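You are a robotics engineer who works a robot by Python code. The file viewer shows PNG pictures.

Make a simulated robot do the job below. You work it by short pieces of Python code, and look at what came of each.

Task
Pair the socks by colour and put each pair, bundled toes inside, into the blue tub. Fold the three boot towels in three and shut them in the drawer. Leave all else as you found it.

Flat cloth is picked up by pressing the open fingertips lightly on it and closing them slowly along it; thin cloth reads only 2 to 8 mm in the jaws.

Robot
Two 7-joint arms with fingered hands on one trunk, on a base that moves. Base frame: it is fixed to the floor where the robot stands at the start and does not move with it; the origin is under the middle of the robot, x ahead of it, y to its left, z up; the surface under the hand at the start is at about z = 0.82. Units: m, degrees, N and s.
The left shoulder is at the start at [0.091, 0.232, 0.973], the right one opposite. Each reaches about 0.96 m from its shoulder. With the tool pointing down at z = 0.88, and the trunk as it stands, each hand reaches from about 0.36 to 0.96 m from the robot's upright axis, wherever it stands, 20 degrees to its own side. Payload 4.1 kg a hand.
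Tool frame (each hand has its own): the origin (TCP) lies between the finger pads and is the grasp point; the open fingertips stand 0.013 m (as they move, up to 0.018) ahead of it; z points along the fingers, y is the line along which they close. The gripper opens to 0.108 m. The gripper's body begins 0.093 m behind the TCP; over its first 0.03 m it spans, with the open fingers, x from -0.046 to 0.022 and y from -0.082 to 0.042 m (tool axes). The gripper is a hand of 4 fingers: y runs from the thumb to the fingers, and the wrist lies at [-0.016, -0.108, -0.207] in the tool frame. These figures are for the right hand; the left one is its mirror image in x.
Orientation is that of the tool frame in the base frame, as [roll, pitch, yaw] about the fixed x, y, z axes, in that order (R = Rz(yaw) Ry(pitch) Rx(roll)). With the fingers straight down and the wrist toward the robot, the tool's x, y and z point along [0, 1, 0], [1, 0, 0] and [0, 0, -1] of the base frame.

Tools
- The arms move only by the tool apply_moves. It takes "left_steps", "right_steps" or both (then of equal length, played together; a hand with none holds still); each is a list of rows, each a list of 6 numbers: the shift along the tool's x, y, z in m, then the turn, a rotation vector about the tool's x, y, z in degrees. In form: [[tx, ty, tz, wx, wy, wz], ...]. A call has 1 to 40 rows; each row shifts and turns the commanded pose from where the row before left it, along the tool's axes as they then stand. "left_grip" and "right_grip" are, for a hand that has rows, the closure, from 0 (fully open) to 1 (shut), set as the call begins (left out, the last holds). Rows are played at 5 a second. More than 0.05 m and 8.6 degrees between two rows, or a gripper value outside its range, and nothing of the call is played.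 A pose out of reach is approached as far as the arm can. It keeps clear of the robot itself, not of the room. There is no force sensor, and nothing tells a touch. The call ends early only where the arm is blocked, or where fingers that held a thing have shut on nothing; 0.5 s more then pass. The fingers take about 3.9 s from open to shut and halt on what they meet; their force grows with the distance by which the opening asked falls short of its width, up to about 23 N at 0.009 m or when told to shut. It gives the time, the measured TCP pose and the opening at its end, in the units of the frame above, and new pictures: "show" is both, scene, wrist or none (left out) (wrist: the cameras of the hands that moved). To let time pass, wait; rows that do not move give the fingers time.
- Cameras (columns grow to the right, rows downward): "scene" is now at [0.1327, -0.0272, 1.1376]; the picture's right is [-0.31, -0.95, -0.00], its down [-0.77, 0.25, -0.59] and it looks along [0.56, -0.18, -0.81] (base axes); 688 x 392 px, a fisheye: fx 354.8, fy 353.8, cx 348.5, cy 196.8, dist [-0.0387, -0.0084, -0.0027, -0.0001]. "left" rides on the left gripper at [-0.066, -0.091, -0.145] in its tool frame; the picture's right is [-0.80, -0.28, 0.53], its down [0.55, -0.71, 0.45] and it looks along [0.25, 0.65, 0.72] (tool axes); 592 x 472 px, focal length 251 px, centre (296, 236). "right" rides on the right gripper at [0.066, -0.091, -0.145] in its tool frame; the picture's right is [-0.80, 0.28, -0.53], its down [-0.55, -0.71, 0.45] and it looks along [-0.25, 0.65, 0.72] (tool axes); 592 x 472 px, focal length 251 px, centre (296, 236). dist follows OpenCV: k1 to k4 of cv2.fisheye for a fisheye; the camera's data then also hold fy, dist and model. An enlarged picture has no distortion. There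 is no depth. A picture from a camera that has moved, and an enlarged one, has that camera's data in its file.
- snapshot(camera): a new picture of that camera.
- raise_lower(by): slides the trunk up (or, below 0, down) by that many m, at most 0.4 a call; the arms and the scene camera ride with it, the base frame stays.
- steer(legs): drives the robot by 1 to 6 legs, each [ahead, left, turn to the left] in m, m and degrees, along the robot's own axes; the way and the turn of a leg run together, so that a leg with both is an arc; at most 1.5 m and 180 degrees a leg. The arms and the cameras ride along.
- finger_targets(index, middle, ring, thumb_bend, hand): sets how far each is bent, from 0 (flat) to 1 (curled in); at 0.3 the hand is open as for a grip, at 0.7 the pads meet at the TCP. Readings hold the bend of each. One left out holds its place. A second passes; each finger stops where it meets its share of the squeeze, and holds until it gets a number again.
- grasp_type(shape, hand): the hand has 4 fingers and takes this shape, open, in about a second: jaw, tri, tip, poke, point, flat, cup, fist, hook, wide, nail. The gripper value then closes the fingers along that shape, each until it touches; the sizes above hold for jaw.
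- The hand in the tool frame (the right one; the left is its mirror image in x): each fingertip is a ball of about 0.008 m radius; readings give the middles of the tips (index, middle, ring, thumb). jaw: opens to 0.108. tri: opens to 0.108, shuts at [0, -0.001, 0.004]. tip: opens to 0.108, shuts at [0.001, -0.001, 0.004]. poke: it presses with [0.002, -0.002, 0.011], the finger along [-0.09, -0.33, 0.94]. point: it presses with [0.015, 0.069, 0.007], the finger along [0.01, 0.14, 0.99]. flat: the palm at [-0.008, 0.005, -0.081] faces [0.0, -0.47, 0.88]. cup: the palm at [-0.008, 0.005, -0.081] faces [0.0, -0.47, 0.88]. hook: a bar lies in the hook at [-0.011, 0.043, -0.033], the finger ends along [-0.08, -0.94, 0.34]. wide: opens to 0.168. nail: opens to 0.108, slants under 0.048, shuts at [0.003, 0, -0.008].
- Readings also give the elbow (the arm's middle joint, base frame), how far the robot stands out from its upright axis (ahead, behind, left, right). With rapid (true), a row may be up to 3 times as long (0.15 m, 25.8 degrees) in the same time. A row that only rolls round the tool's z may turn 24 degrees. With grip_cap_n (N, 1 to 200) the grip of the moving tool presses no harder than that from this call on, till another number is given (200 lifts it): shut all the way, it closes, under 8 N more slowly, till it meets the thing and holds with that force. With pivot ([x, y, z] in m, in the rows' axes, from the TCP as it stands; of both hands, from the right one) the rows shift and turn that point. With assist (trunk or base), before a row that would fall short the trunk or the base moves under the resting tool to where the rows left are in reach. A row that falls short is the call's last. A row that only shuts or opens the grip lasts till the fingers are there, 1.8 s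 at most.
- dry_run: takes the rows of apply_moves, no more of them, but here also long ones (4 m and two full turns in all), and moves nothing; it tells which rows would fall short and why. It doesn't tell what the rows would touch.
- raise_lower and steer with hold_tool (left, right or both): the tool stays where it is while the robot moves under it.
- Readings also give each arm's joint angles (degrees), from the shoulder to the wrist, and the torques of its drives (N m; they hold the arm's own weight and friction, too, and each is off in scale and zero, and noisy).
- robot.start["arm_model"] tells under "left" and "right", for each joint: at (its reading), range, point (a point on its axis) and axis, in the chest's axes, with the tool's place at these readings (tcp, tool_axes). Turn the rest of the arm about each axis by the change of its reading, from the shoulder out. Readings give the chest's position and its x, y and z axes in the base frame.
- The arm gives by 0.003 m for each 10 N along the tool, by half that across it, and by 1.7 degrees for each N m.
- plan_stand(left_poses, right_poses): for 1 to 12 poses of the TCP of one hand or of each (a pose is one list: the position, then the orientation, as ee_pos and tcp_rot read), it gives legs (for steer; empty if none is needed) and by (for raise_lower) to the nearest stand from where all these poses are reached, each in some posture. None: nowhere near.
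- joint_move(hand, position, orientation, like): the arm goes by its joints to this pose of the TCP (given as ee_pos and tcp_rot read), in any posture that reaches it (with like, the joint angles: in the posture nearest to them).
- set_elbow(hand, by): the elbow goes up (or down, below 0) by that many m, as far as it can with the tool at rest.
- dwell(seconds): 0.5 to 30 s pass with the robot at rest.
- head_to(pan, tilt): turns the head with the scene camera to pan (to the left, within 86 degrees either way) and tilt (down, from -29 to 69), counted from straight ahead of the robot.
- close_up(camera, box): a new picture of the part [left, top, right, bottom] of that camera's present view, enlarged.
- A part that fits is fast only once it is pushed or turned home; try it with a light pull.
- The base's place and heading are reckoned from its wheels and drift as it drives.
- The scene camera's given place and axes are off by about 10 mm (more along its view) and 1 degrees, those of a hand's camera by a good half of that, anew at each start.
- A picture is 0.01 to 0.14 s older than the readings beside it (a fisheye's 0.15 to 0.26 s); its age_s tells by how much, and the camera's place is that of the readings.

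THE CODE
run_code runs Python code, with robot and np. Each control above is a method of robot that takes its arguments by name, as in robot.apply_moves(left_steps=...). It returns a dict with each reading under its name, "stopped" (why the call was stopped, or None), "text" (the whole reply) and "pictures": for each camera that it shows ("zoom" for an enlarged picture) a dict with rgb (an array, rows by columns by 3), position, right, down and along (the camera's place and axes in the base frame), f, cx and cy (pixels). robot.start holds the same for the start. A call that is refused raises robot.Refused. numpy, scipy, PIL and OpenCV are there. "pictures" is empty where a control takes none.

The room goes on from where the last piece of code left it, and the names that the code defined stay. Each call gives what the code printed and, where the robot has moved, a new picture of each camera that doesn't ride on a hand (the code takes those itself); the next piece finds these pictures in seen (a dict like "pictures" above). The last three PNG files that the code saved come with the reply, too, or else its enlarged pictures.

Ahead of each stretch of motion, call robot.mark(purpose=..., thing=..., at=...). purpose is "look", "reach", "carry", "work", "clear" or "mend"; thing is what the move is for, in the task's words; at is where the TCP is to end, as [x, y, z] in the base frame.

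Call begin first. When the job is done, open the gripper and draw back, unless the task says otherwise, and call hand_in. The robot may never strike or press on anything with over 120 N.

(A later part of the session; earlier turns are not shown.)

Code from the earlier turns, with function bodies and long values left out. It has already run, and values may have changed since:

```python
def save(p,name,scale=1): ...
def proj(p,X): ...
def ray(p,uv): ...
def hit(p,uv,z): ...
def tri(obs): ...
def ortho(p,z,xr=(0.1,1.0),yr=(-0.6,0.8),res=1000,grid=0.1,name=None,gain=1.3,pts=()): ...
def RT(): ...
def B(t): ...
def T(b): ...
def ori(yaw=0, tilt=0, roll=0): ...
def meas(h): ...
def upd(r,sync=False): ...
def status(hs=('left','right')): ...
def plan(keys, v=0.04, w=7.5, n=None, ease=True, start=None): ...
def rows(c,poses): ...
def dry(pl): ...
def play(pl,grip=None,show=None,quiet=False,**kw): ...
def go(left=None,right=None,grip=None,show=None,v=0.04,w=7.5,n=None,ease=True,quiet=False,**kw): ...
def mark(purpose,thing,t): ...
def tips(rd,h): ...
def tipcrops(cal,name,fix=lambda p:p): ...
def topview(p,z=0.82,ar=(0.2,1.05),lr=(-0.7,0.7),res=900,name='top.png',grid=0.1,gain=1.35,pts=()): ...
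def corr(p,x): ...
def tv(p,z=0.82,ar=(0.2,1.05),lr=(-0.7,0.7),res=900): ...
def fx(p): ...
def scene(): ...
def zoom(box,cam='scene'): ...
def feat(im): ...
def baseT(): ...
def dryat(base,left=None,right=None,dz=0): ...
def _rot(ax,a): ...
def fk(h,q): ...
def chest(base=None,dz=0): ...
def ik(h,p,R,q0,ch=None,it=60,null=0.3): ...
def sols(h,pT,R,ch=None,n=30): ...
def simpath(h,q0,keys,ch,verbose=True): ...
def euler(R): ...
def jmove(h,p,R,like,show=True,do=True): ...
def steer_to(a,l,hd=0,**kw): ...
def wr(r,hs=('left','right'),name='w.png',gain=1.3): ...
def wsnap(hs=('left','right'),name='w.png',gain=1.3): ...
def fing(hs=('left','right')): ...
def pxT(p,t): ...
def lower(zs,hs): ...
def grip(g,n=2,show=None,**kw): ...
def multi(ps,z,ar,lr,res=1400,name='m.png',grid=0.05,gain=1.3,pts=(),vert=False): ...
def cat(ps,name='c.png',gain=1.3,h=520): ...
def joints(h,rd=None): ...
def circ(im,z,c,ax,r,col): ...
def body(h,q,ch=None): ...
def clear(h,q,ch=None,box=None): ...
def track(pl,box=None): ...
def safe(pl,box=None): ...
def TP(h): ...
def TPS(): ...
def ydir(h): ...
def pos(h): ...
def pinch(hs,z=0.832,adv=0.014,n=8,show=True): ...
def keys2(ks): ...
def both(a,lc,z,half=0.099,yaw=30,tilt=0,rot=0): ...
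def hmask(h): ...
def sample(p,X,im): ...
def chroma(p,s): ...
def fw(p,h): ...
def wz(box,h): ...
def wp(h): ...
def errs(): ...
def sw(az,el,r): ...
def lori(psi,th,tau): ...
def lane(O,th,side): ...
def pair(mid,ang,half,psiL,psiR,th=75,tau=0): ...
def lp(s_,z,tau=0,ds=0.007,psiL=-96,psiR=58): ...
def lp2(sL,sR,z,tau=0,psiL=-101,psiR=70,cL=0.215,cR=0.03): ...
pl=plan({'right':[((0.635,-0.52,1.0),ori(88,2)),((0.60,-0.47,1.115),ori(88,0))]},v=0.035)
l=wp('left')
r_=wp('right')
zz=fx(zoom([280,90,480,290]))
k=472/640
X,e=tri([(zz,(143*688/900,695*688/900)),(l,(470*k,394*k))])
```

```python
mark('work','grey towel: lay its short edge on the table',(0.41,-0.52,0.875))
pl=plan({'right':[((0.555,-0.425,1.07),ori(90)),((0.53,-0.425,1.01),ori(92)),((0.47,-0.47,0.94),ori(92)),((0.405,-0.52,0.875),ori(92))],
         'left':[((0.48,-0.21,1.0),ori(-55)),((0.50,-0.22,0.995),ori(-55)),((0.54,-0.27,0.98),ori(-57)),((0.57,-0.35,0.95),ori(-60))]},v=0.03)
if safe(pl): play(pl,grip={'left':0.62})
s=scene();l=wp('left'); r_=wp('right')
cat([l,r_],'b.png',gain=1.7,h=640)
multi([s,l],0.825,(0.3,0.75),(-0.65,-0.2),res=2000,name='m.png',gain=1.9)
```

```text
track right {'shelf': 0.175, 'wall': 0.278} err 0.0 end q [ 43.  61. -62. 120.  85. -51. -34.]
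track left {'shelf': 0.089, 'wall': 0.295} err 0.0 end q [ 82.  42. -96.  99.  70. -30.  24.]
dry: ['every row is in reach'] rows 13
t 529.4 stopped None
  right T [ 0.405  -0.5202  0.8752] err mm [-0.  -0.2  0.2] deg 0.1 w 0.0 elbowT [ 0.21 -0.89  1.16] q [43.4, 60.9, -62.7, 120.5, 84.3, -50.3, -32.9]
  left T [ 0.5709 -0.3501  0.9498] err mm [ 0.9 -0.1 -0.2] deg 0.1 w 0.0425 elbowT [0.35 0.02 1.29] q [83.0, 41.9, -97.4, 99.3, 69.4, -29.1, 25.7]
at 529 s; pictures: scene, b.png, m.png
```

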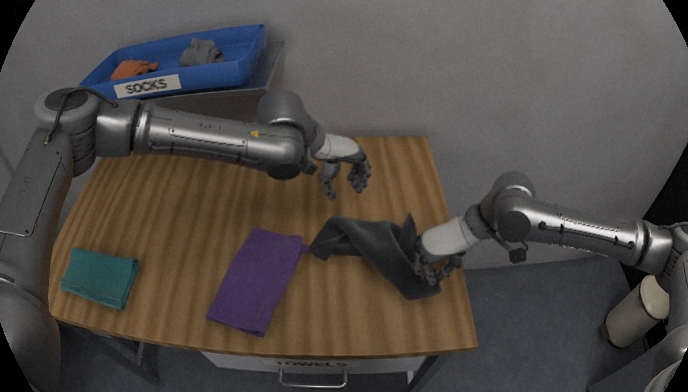

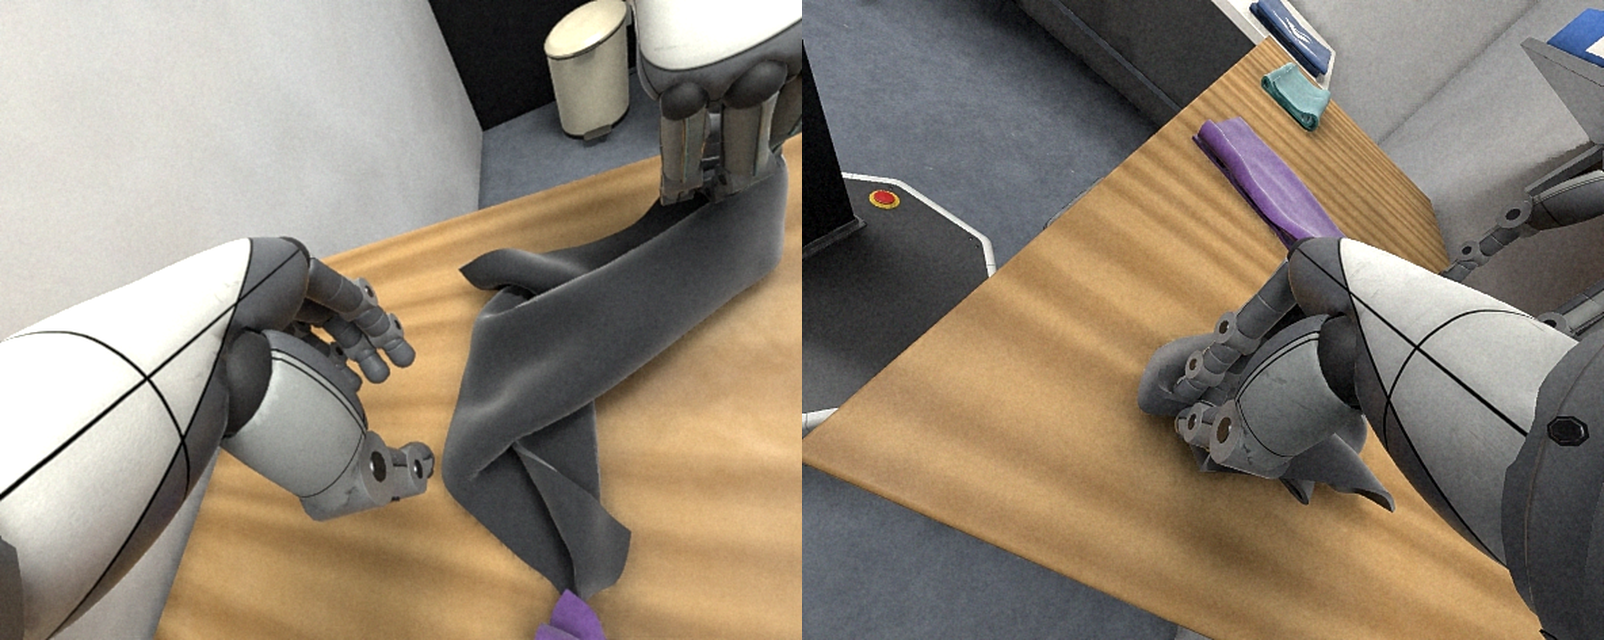

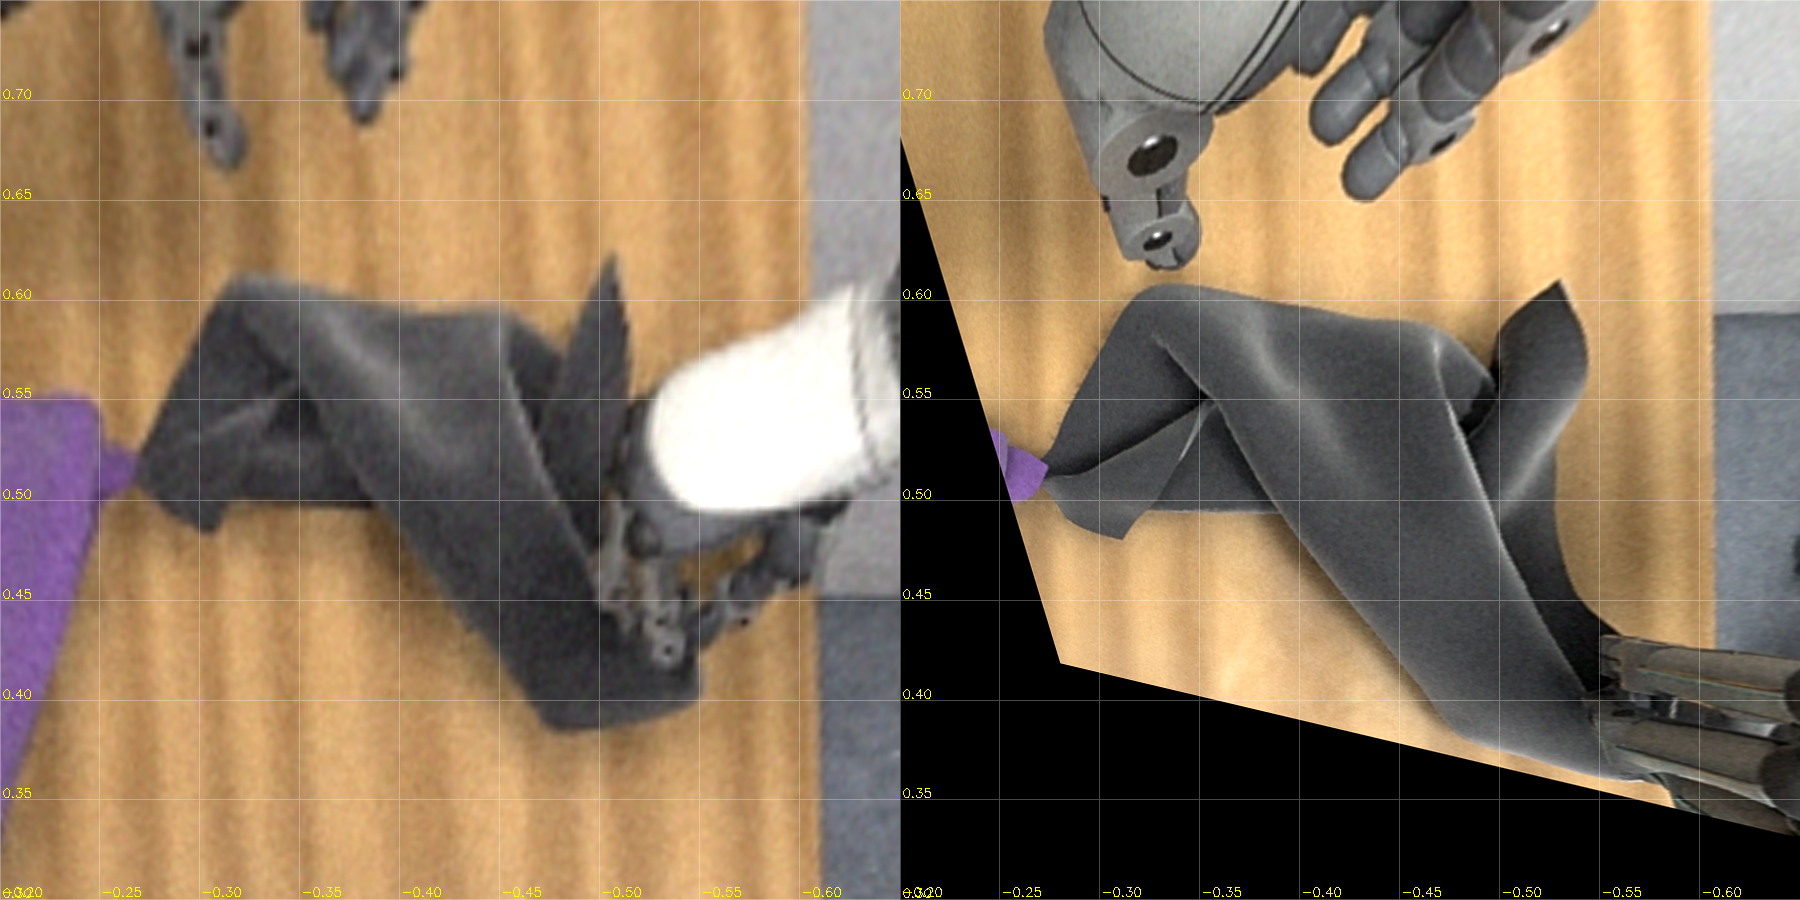

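```python
zz=fx(zoom([375,200,445,270]));zl=wz([320,155,450,250],'left');zr=wz([350,300,460,395],'right')
cat([zz,zl,zr],'a.png',gain=2.2,h=560)
X,e=tri([(l,(459*k,269*k)),(r_,((1394-802)*k,511*k))]);print('GD',T(X),e,proj(zz,X)[0]*560/688)
```

```text
GD [ 0.5925 -0.5029  0.8591] [array([-0.3, -0.2]), array([-0.5, -0.4])] [279.8    134.9003]
at 529 s; pictures: a.png
```

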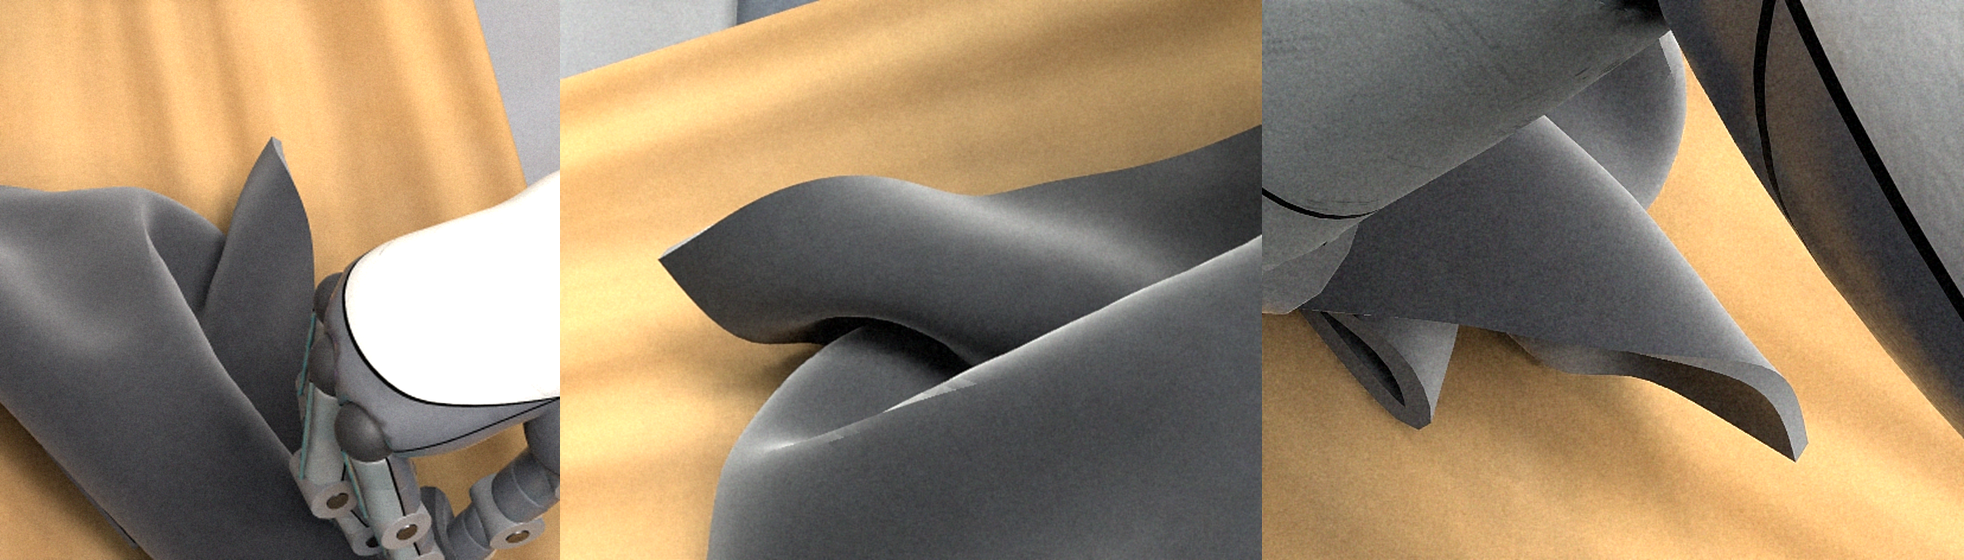

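```python
mark('reach','grey towel: its second free corner',(0.569,-0.497,0.851))
pl=plan({'left':[((0.572,-0.48,0.915),ori(-84)),((0.57,-0.497,0.885),ori(-88)),((0.569,-0.497,0.851),ori(-88))]},v=0.026)
if safe(pl):
    play(pl,grip={'left':0.68})
    za=wz([230,200,450,400],'left')
    grip({'left':1},n=2);fing(['left'])
cat([za,wz([230,200,450,400],'left'),wz([350,280,480,400],'right')],'a.png',gain=2.2,h=520)
```

```text
track left {'shelf': 0.098, 'wall': 0.295} err 0.0 end q [ 75.  12. -85.  61. 104. -41. -38.]
dry: ['every row is in reach'] rows 10
t 532.7 stopped None
  left T [ 0.5693 -0.4961  0.8519] err mm [0.3 0.9 0.9] deg 0.3 w 0.0343 elbowT [ 0.36 -0.15  1.19] q [76.2, 13.5, -86.3, 63.1, 104.9, -39.1, -36.8]
t 535.2 stopped None
  left T [ 0.5693 -0.4962  0.8518] err mm [0.3 0.8 0.8] deg 0.3 w 0.0 elbowT [ 0.36 -0.15  1.19] q [76.1, 13.5, -86.2, 63.0, 104.9, -39.2, -36.8]
  left w 0.0 bend [0.7, 0.71, 0.72, 0.7] tipz [0.8473 0.848  0.8511 0.8475] tool [[-0.0109, 0.0029, 0.0045], [0.0087, 0.0035, 0.0038], [0.0272, -0.0006, 0.0007], [-0.0009, -0.0086, 0.0043]]
at 535 s; pictures: scene, a.png
```

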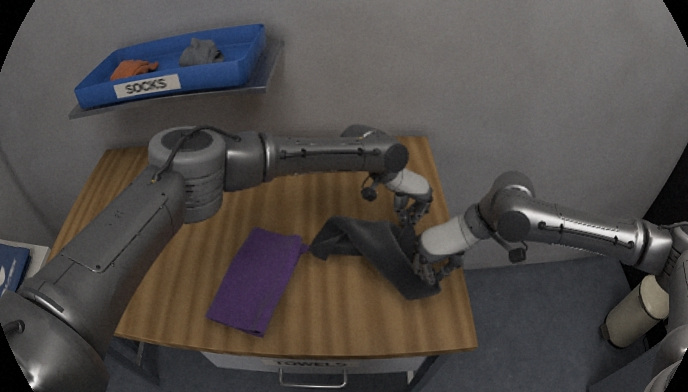

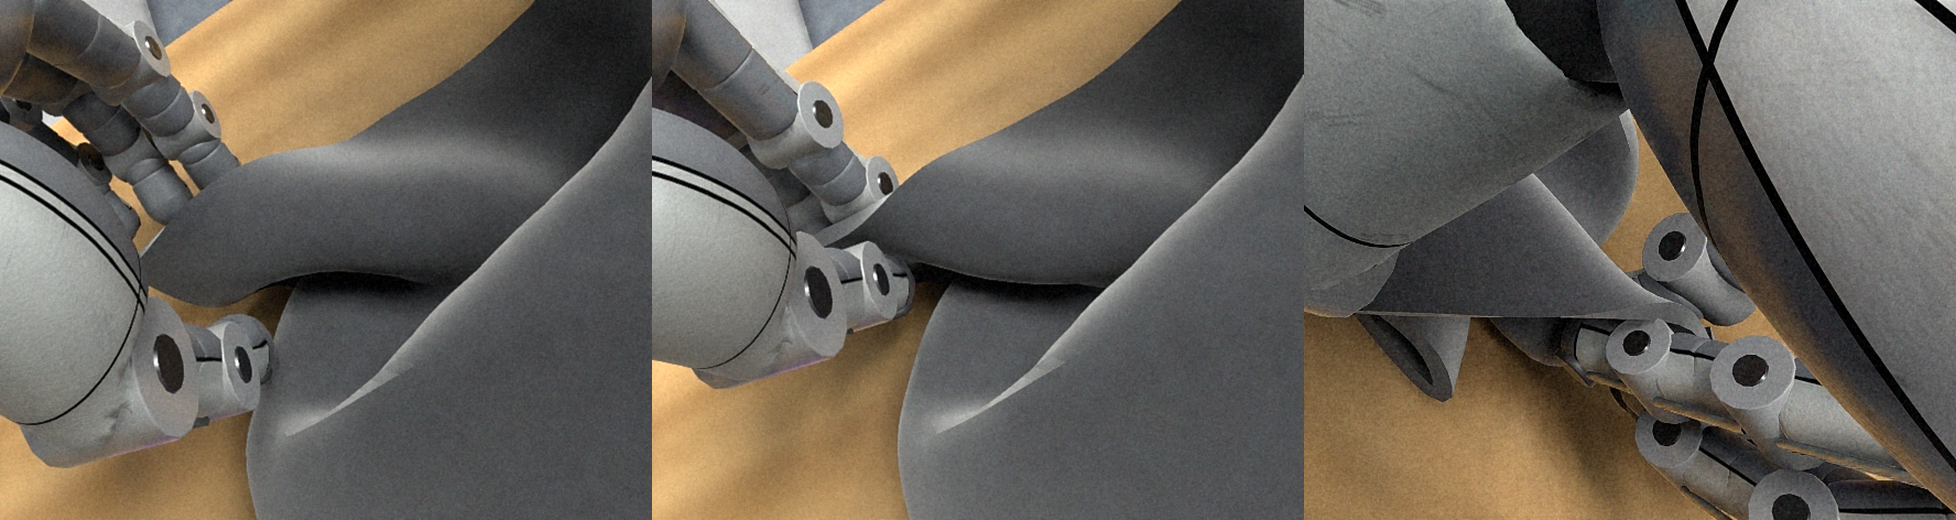

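```python
thg=-75;Og=(0.519,-0.234);LG=lane(Og,thg,-1)
def gp(s_,z,tau=0,psiL=-66,psiR=97,dz=0,ds=0,cL=0.022,cR=0.212): return (LG(s_+ds,cL,z-dz),lori(psiL,thg,tau)),(LG(s_-ds,cR,z+dz),lori(psiR,thg,tau))
ks=[(((0.565,-0.47,0.93),ori(-82)),((0.39,-0.51,0.94),ori(93))),gp(0.15,1.07,psiL=-74),gp(0.06,1.17,dz=0.006),gp(0.008,1.213,dz=0.01)]
pl=plan(keys2(ks),v=0.035)
mark('carry','grey towel: let it hang over its lane',LG(0.008,0.12,1.213))
if safe(pl): play(pl)
s=scene();l=wp('left'); r_=wp('right')
cat([l,r_],'b.png',gain=1.7,h=640)
zz=fx(zoom([200,120,430,350]));cat([zz],'a.png',gain=2.0,h=900)
```

```text
track left {'shelf': 0.118, 'wall': 0.3} err 0.0 end q [101.  68. -83. 116. 109. -47.   1.]
track right {'shelf': 0.312, 'wall': 0.457} err 0.0 end q [ 86.  43. -51. 131. 100. -67.  13.]
dry: ['every row is in reach'] rows 15
t 539.4 stopped None
  left T [ 0.4994 -0.2462  1.2031] err mm [-0.4  1.2  0.1] deg 0.1 w 0.0 elbowT [0.24 0.12 1.45] q [103.7, 68.5, -87.2, 117.3, 109.9, -44.9, 0.5]
  right T [ 0.316  -0.2953  1.2228] err mm [-0.3  1.3 -0.2] deg 0.2 w 0.0 elbowT [ 0.36 -0.73  1.34] q [86.2, 43.3, -50.5, 131.8, 100.2, -67.5, 13.1]
at 542 s; pictures: scene, b.png, a.png
```

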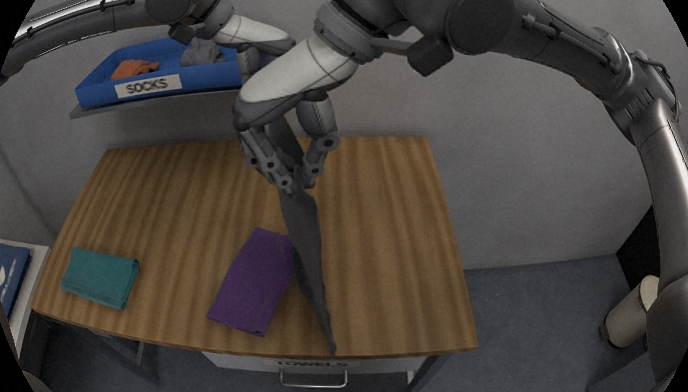

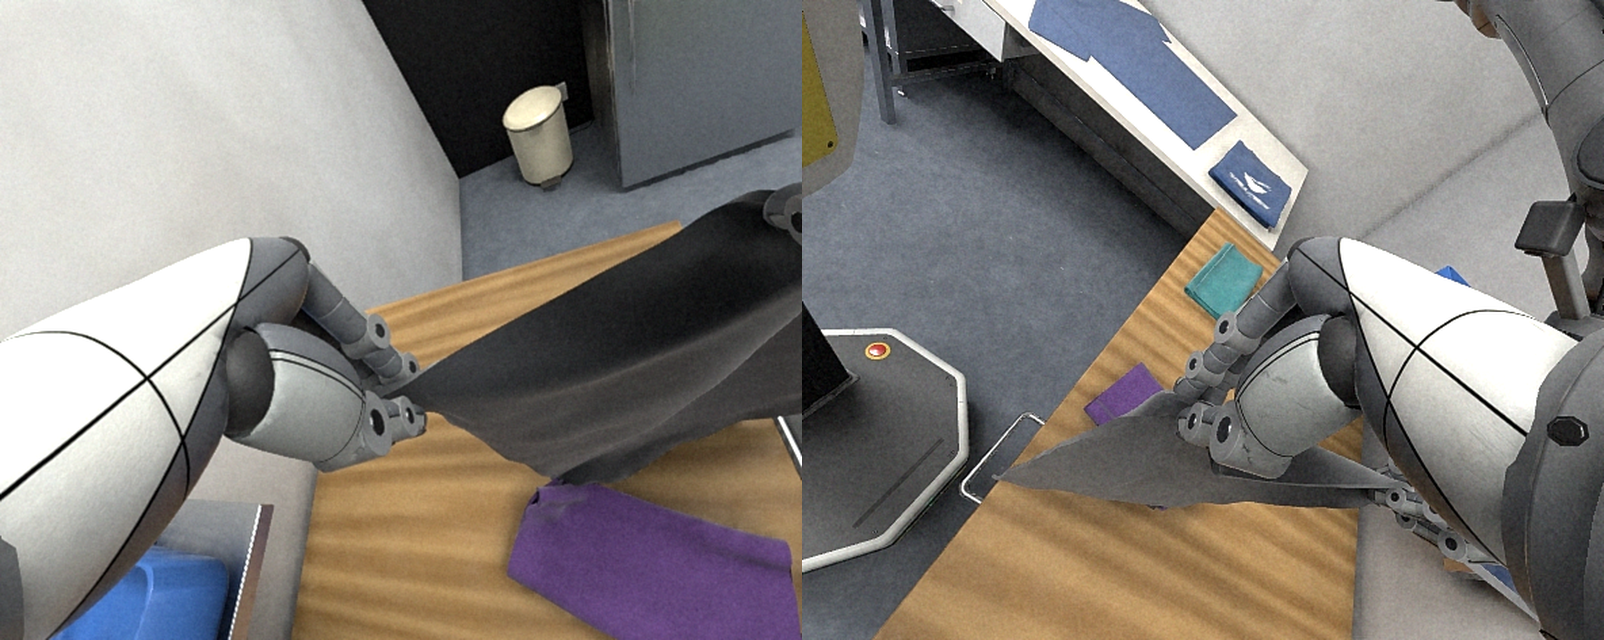

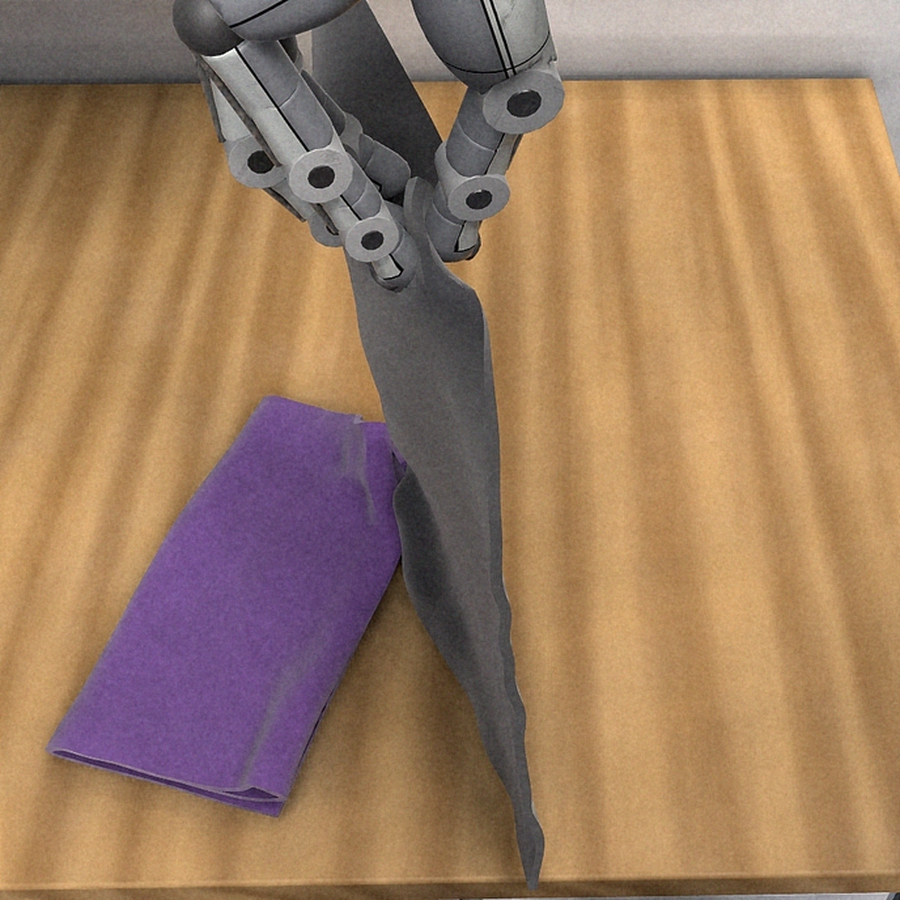

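```python
X,e=tri([(zz,(533*688/900,889*688/900)),(r_,((995-802)*k,478*k))]);print('GB',T(X),e)
X,e=tri([(zz,(400*688/900,460*688/900)),(l,(556*k,481*k))]);print('link',T(X),e)
cat([wz([370,320,470,400],'left'),fx(zoom([275,220,325,270])),wz([230,345,300,400],'right')],'a.png',gain=2.2,h=560)
```

```text
GB [ 0.2596 -0.3288  0.8207] [array([4.2, 1.3]), array([ 1.6, -1.3])]
link [ 0.4875 -0.2408  0.8709] [array([ 1.1, -0.5]), array([0.4, 0.6])]
at 542 s; pictures: a.png
```

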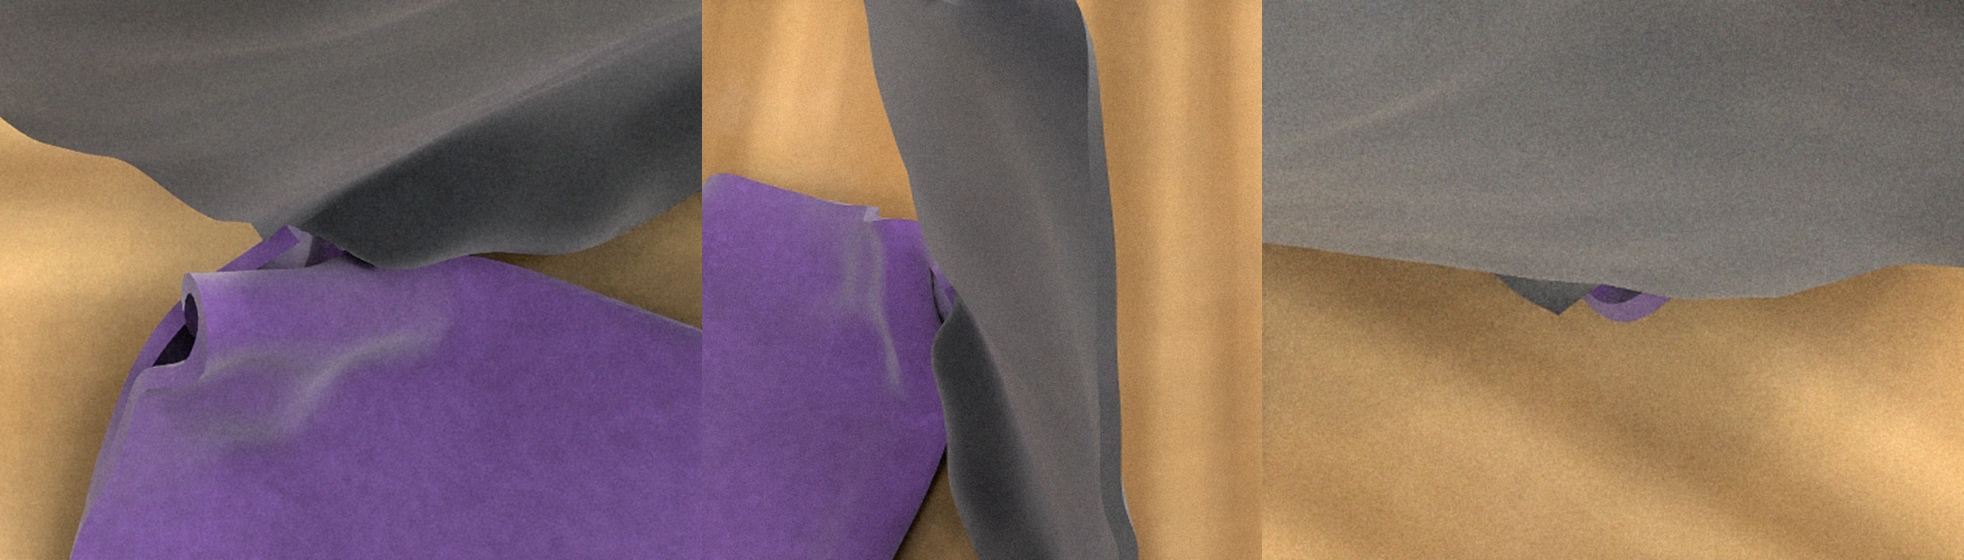

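```python
thg=-71;Og=(0.503,-0.215);LG=lane(Og,thg,-1)
ks=[gp(0.035,1.212,dz=0.016,cL=-0.005,cR=0.185,psiR=97),gp(0.07,1.17,dz=0.008,cL=0.005,cR=0.195),gp(0.16,1.08,cL=0.018,cR=0.208,psiR=92),gp(0.335,0.915,psiL=-60,psiR=85)]
pl=plan(keys2(ks),v=0.032)
mark('work','grey towel: lay it out flat',LG(0.335,0.12,0.915))
if safe(pl): play(pl)
s=scene();l=wp('left'); r_=wp('right')
cat([l,r_],'b.png',gain=1.7,h=640)
multi([s,l],0.825,(0.24,0.7),(-0.65,-0.05),res=1500,name='m.png',gain=1.9)
```

```text
track left {'shelf': 0.107, 'wall': 0.273} err 0.0 end q [ 85.  13. -98.  71.  76. -30.  25.]
track right {'shelf': 0.297, 'wall': 0.458} err 0.0 end q [ 41.  72. -57. 121.  94. -49. -37.]
dry: ['every row is in reach'] rows 16
t 546.7 stopped None
  left T [ 0.5919 -0.5383  0.9151] err mm [0.6 0.6 0.1] deg 0.3 w 0.0 elbowT [ 0.37 -0.17  1.25] q [86.9, 13.5, -100.1, 72.2, 76.5, -27.8, 26.9]
  right T [ 0.4112 -0.6003  0.9153] err mm [-0.4  0.5  0.3] deg 0.3 w 0.0 elbowT [ 0.17 -0.93  1.21] q [41.1, 72.6, -56.7, 122.5, 93.3, -49.0, -36.1]
at 547 s; pictures: scene, b.png, m.png
```

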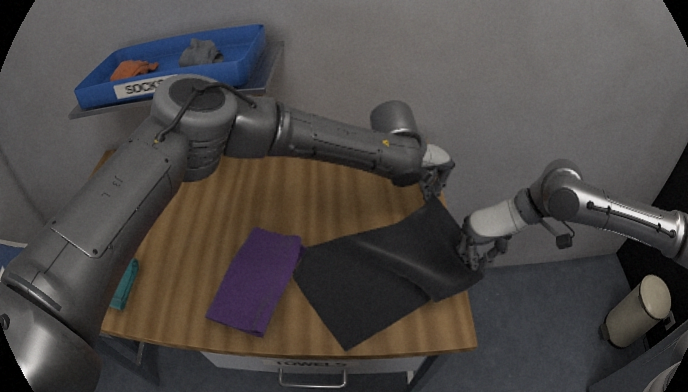

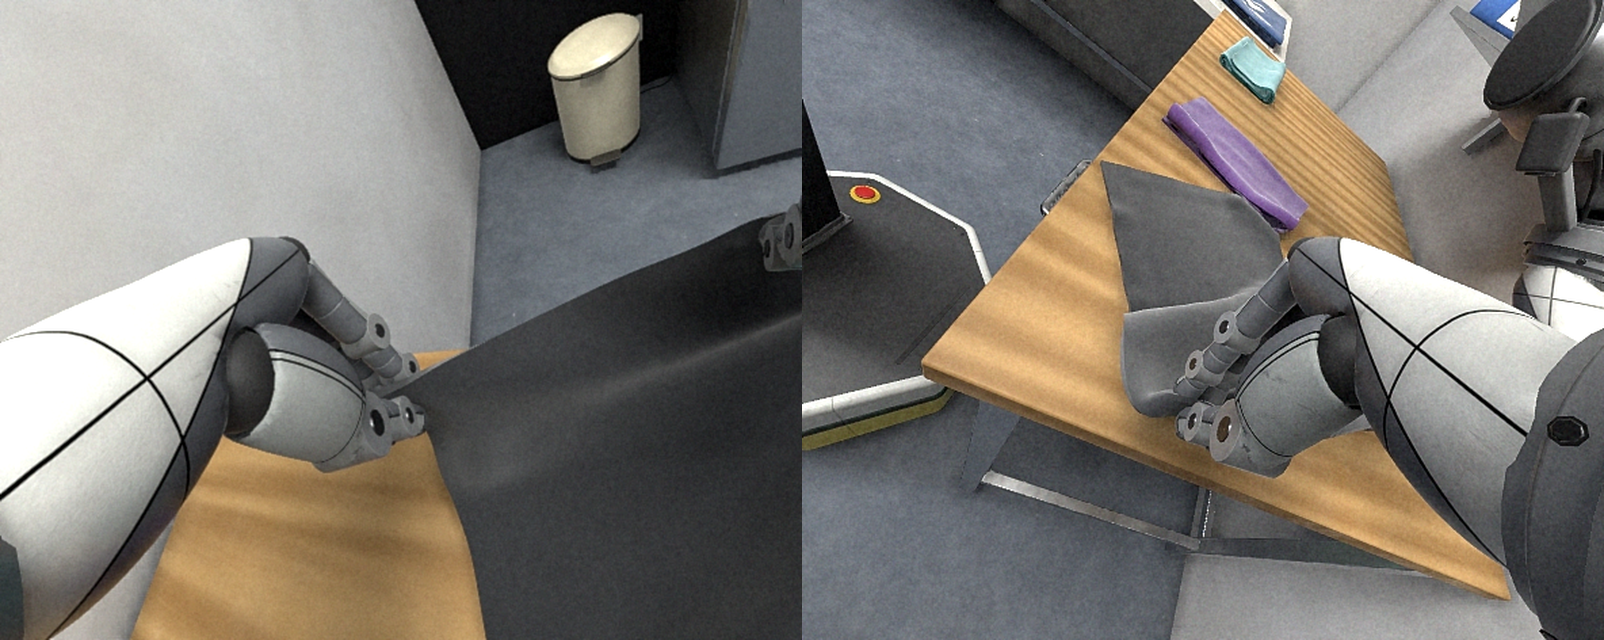

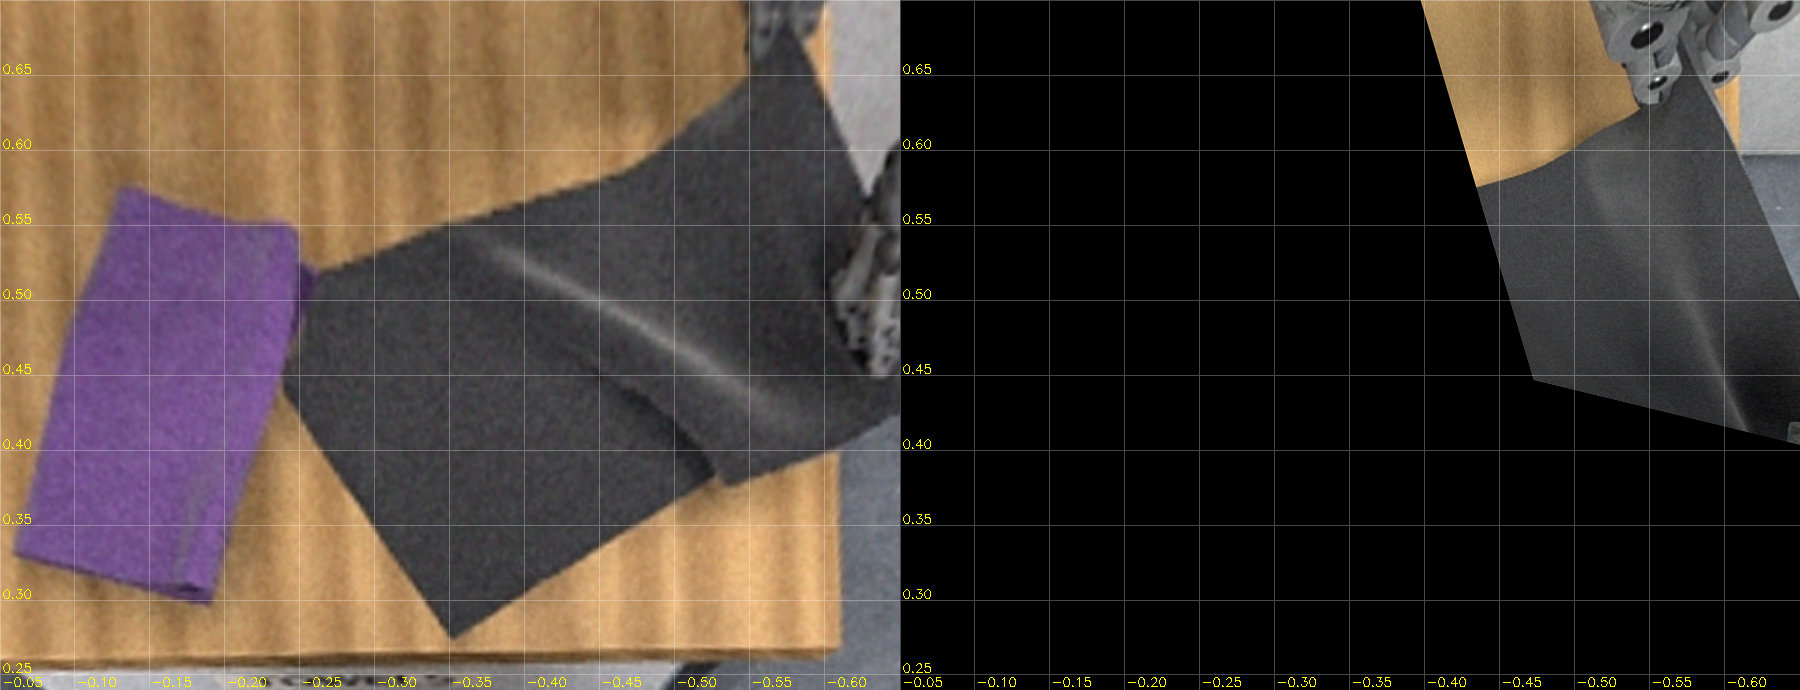

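```python
thg=-57.5;Og=(0.48,-0.2215);LG=lane(Og,thg,-1)
ks=[gp(0.374,0.908,-12,psiL=-50,psiR=88,ds=-0.004,cL=0.02,cR=0.214)]
pl=plan(keys2(ks),v=0.022)
mark('work','grey towel: draw it flat',LG(0.374,0.12,0.908))
if safe(pl): play(pl)
s=scene();l=wp('left'); r_=wp('right')
cat([fx(zoom([275,215,345,300])),r_],'b.png',gain=1.9,h=700)
multi([s],0.825,(0.24,0.75),(-0.7,-0.05),res=2200,name='m.png',gain=2.0)
```

```text
track left {'shelf': 0.174, 'wall': 0.204} err 0.0 end q [ 79.  10. -95.  58.  62. -19.  37.]
track right {'shelf': 0.416, 'wall': 0.378} err 0.0 end q [ 48.  67. -59. 107.  90. -57. -46.]
dry: ['every row is in reach'] rows 7
t 548.6 stopped None
  left T [ 0.6626 -0.5444  0.9085] err mm [ 0.7 -0.1  0.5] deg 0.2 w 0.0 elbowT [ 0.36 -0.17  1.2 ] q [78.9, 10.7, -94.9, 59.5, 59.7, -19.7, 38.4]
  right T [ 0.5021 -0.6549  0.9079] err mm [-0.5  0.4 -0.1] deg 0.1 w 0.0 elbowT [ 0.21 -0.91  1.21] q [48.1, 67.9, -59.5, 108.4, 89.8, -56.1, -45.2]
at 549 s; pictures: scene, b.png, m.png
```

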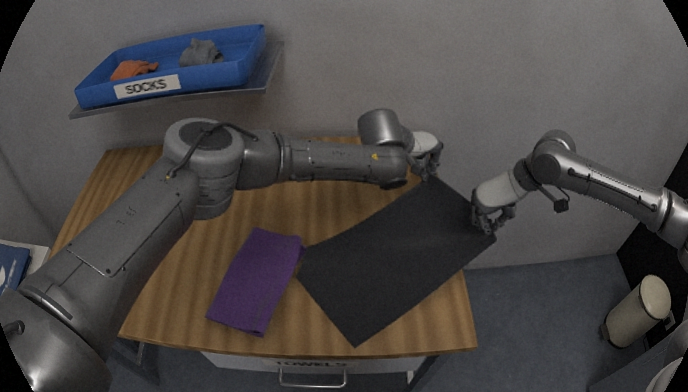

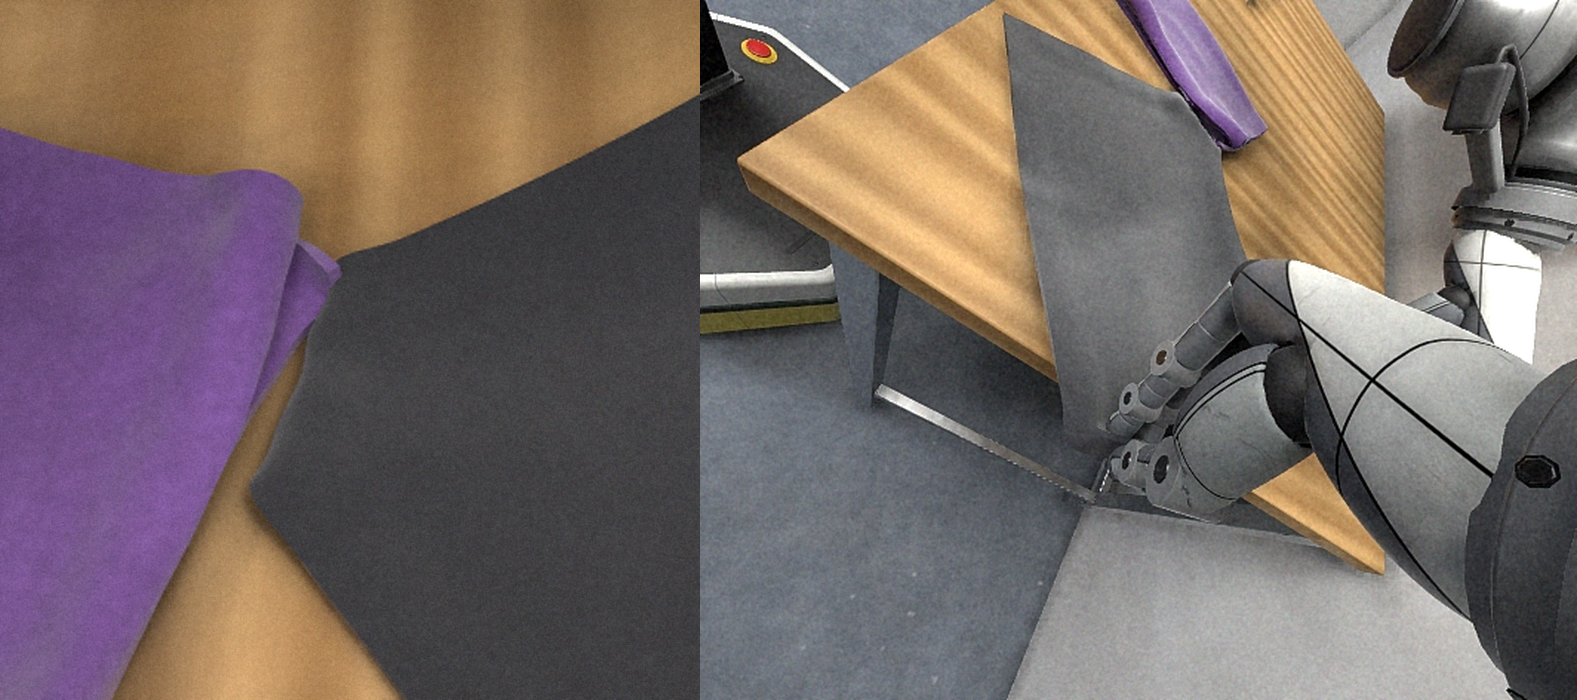

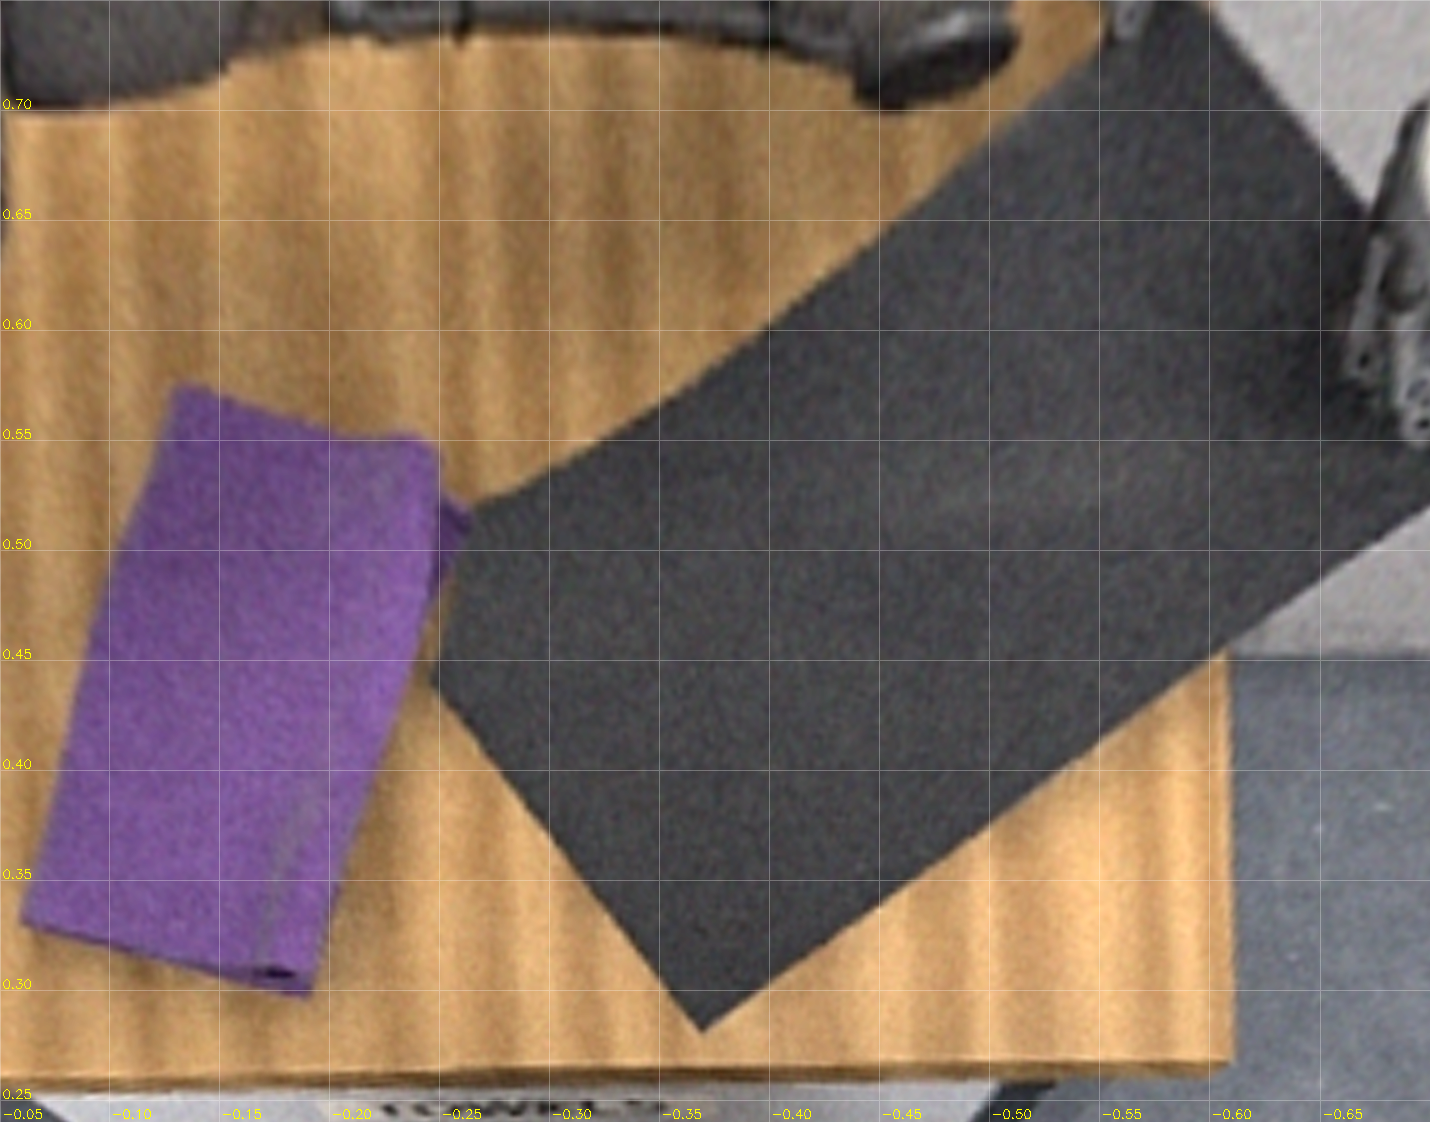

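```python
thg=-54.5;Og=(0.479,-0.229);LG=lane(Og,thg,-1)
def gq(s_,z,tau,pL=-50,pR=92,cL=0.027,cR=0.221,ds=0): return gp(s_,z,tau,psiL=pL,psiR=pR,cL=cL,cR=cR,ds=ds)
ks=[gq(0.325,0.93,-10,cL=0.031,cR=0.226),gq(0.27,0.94,-10),gq(0.218,0.905,-13),gq(0.181,0.846,-16)]
pl=plan(keys2(ks),v=0.026)
mark('work','grey towel: fold the first third over',LG(0.181,0.12,0.846))
if safe(pl):
    play(pl)
    mark('clear','grey towel: let go of the first third',LG(0.2,0.12,0.9))
    play(plan(keys2([gq(0.153,0.849,-13)]),n=8,ease=False),grip={'left':0.64,'right':0.64},quiet=True)
    pl=plan(keys2([gq(0.143,0.875,-10),gq(0.195,0.905,-4,-52,105),gq(0.25,0.895,0,-54,115)]),v=0.026)
    mark('reach','grey towel: the corners of its crease',LG(0.25,0.12,0.895))
    if safe(pl): play(pl,grip={'left':0.6,'right':0.6})
s=scene();l=wp('left'); r_=wp('right')
cat([l,r_],'b.png',gain=1.8,h=640)
cat([fx(zoom([290,195,470,350]))],'a.png',gain=2.4,h=900)
multi([s,r_],0.83,(0.25,0.7),(-0.65,-0.2),res=2000,name='m.png',gain=2.2)
```

```text
track left {'shelf': 0.139, 'wall': 0.21} err 0.0 end q [ 54.  34. -83.  91.  20. -24.  52.]
track right {'shelf': 0.358, 'wall': 0.382} err 0.0 end q [ 43.  54. -70. 124.  56. -58. -17.]
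dry: ['every row is in reach'] rows 11
t 552.4 stopped None
  left T [ 0.5619 -0.3916  0.8463] err mm [-0.2  0.4  0.3] deg 0.3 w 0.0 elbowT [0.29 0.02 1.1 ] q [54.4, 34.3, -83.1, 91.2, 20.0, -24.5, 52.3]
  right T [ 0.4034 -0.5035  0.8466] err mm [-0.8  1.2  0.6] deg 0.2 w 0.0 elbowT [ 0.22 -0.86  1.12] q [42.7, 54.1, -69.3, 124.3, 55.2, -59.2, -16.4]
track left {'shelf': 0.134, 'wall': 0.26} err 0.0 end q [  83.   24. -102.   80.   65.  -27.   37.]
track right {'shelf': 0.355, 'wall': 0.371} err 0.0 end q [ 52.  59. -62. 104. 108. -67. -69.]
dry: ['every row is in reach'] rows 7
t 556.9 stopped None
  left T [ 0.6027 -0.4482  0.8955] err mm [0.5 0.1 0.5] deg 0.1 w 0.0428 elbowT [ 0.37 -0.09  1.24] q [81.8, 24.4, -100.3, 81.2, 63.2, -27.7, 37.8]
  right T [ 0.4439 -0.5606  0.8951] err mm [-0.3  0.3  0.1] deg 0.1 w 0.0425 elbowT [ 0.25 -0.87  1.18] q [51.1, 58.6, -60.2, 105.5, 107.0, -67.7, -68.0]
at 557 s; pictures: scene, b.png, a.png, m.png
```

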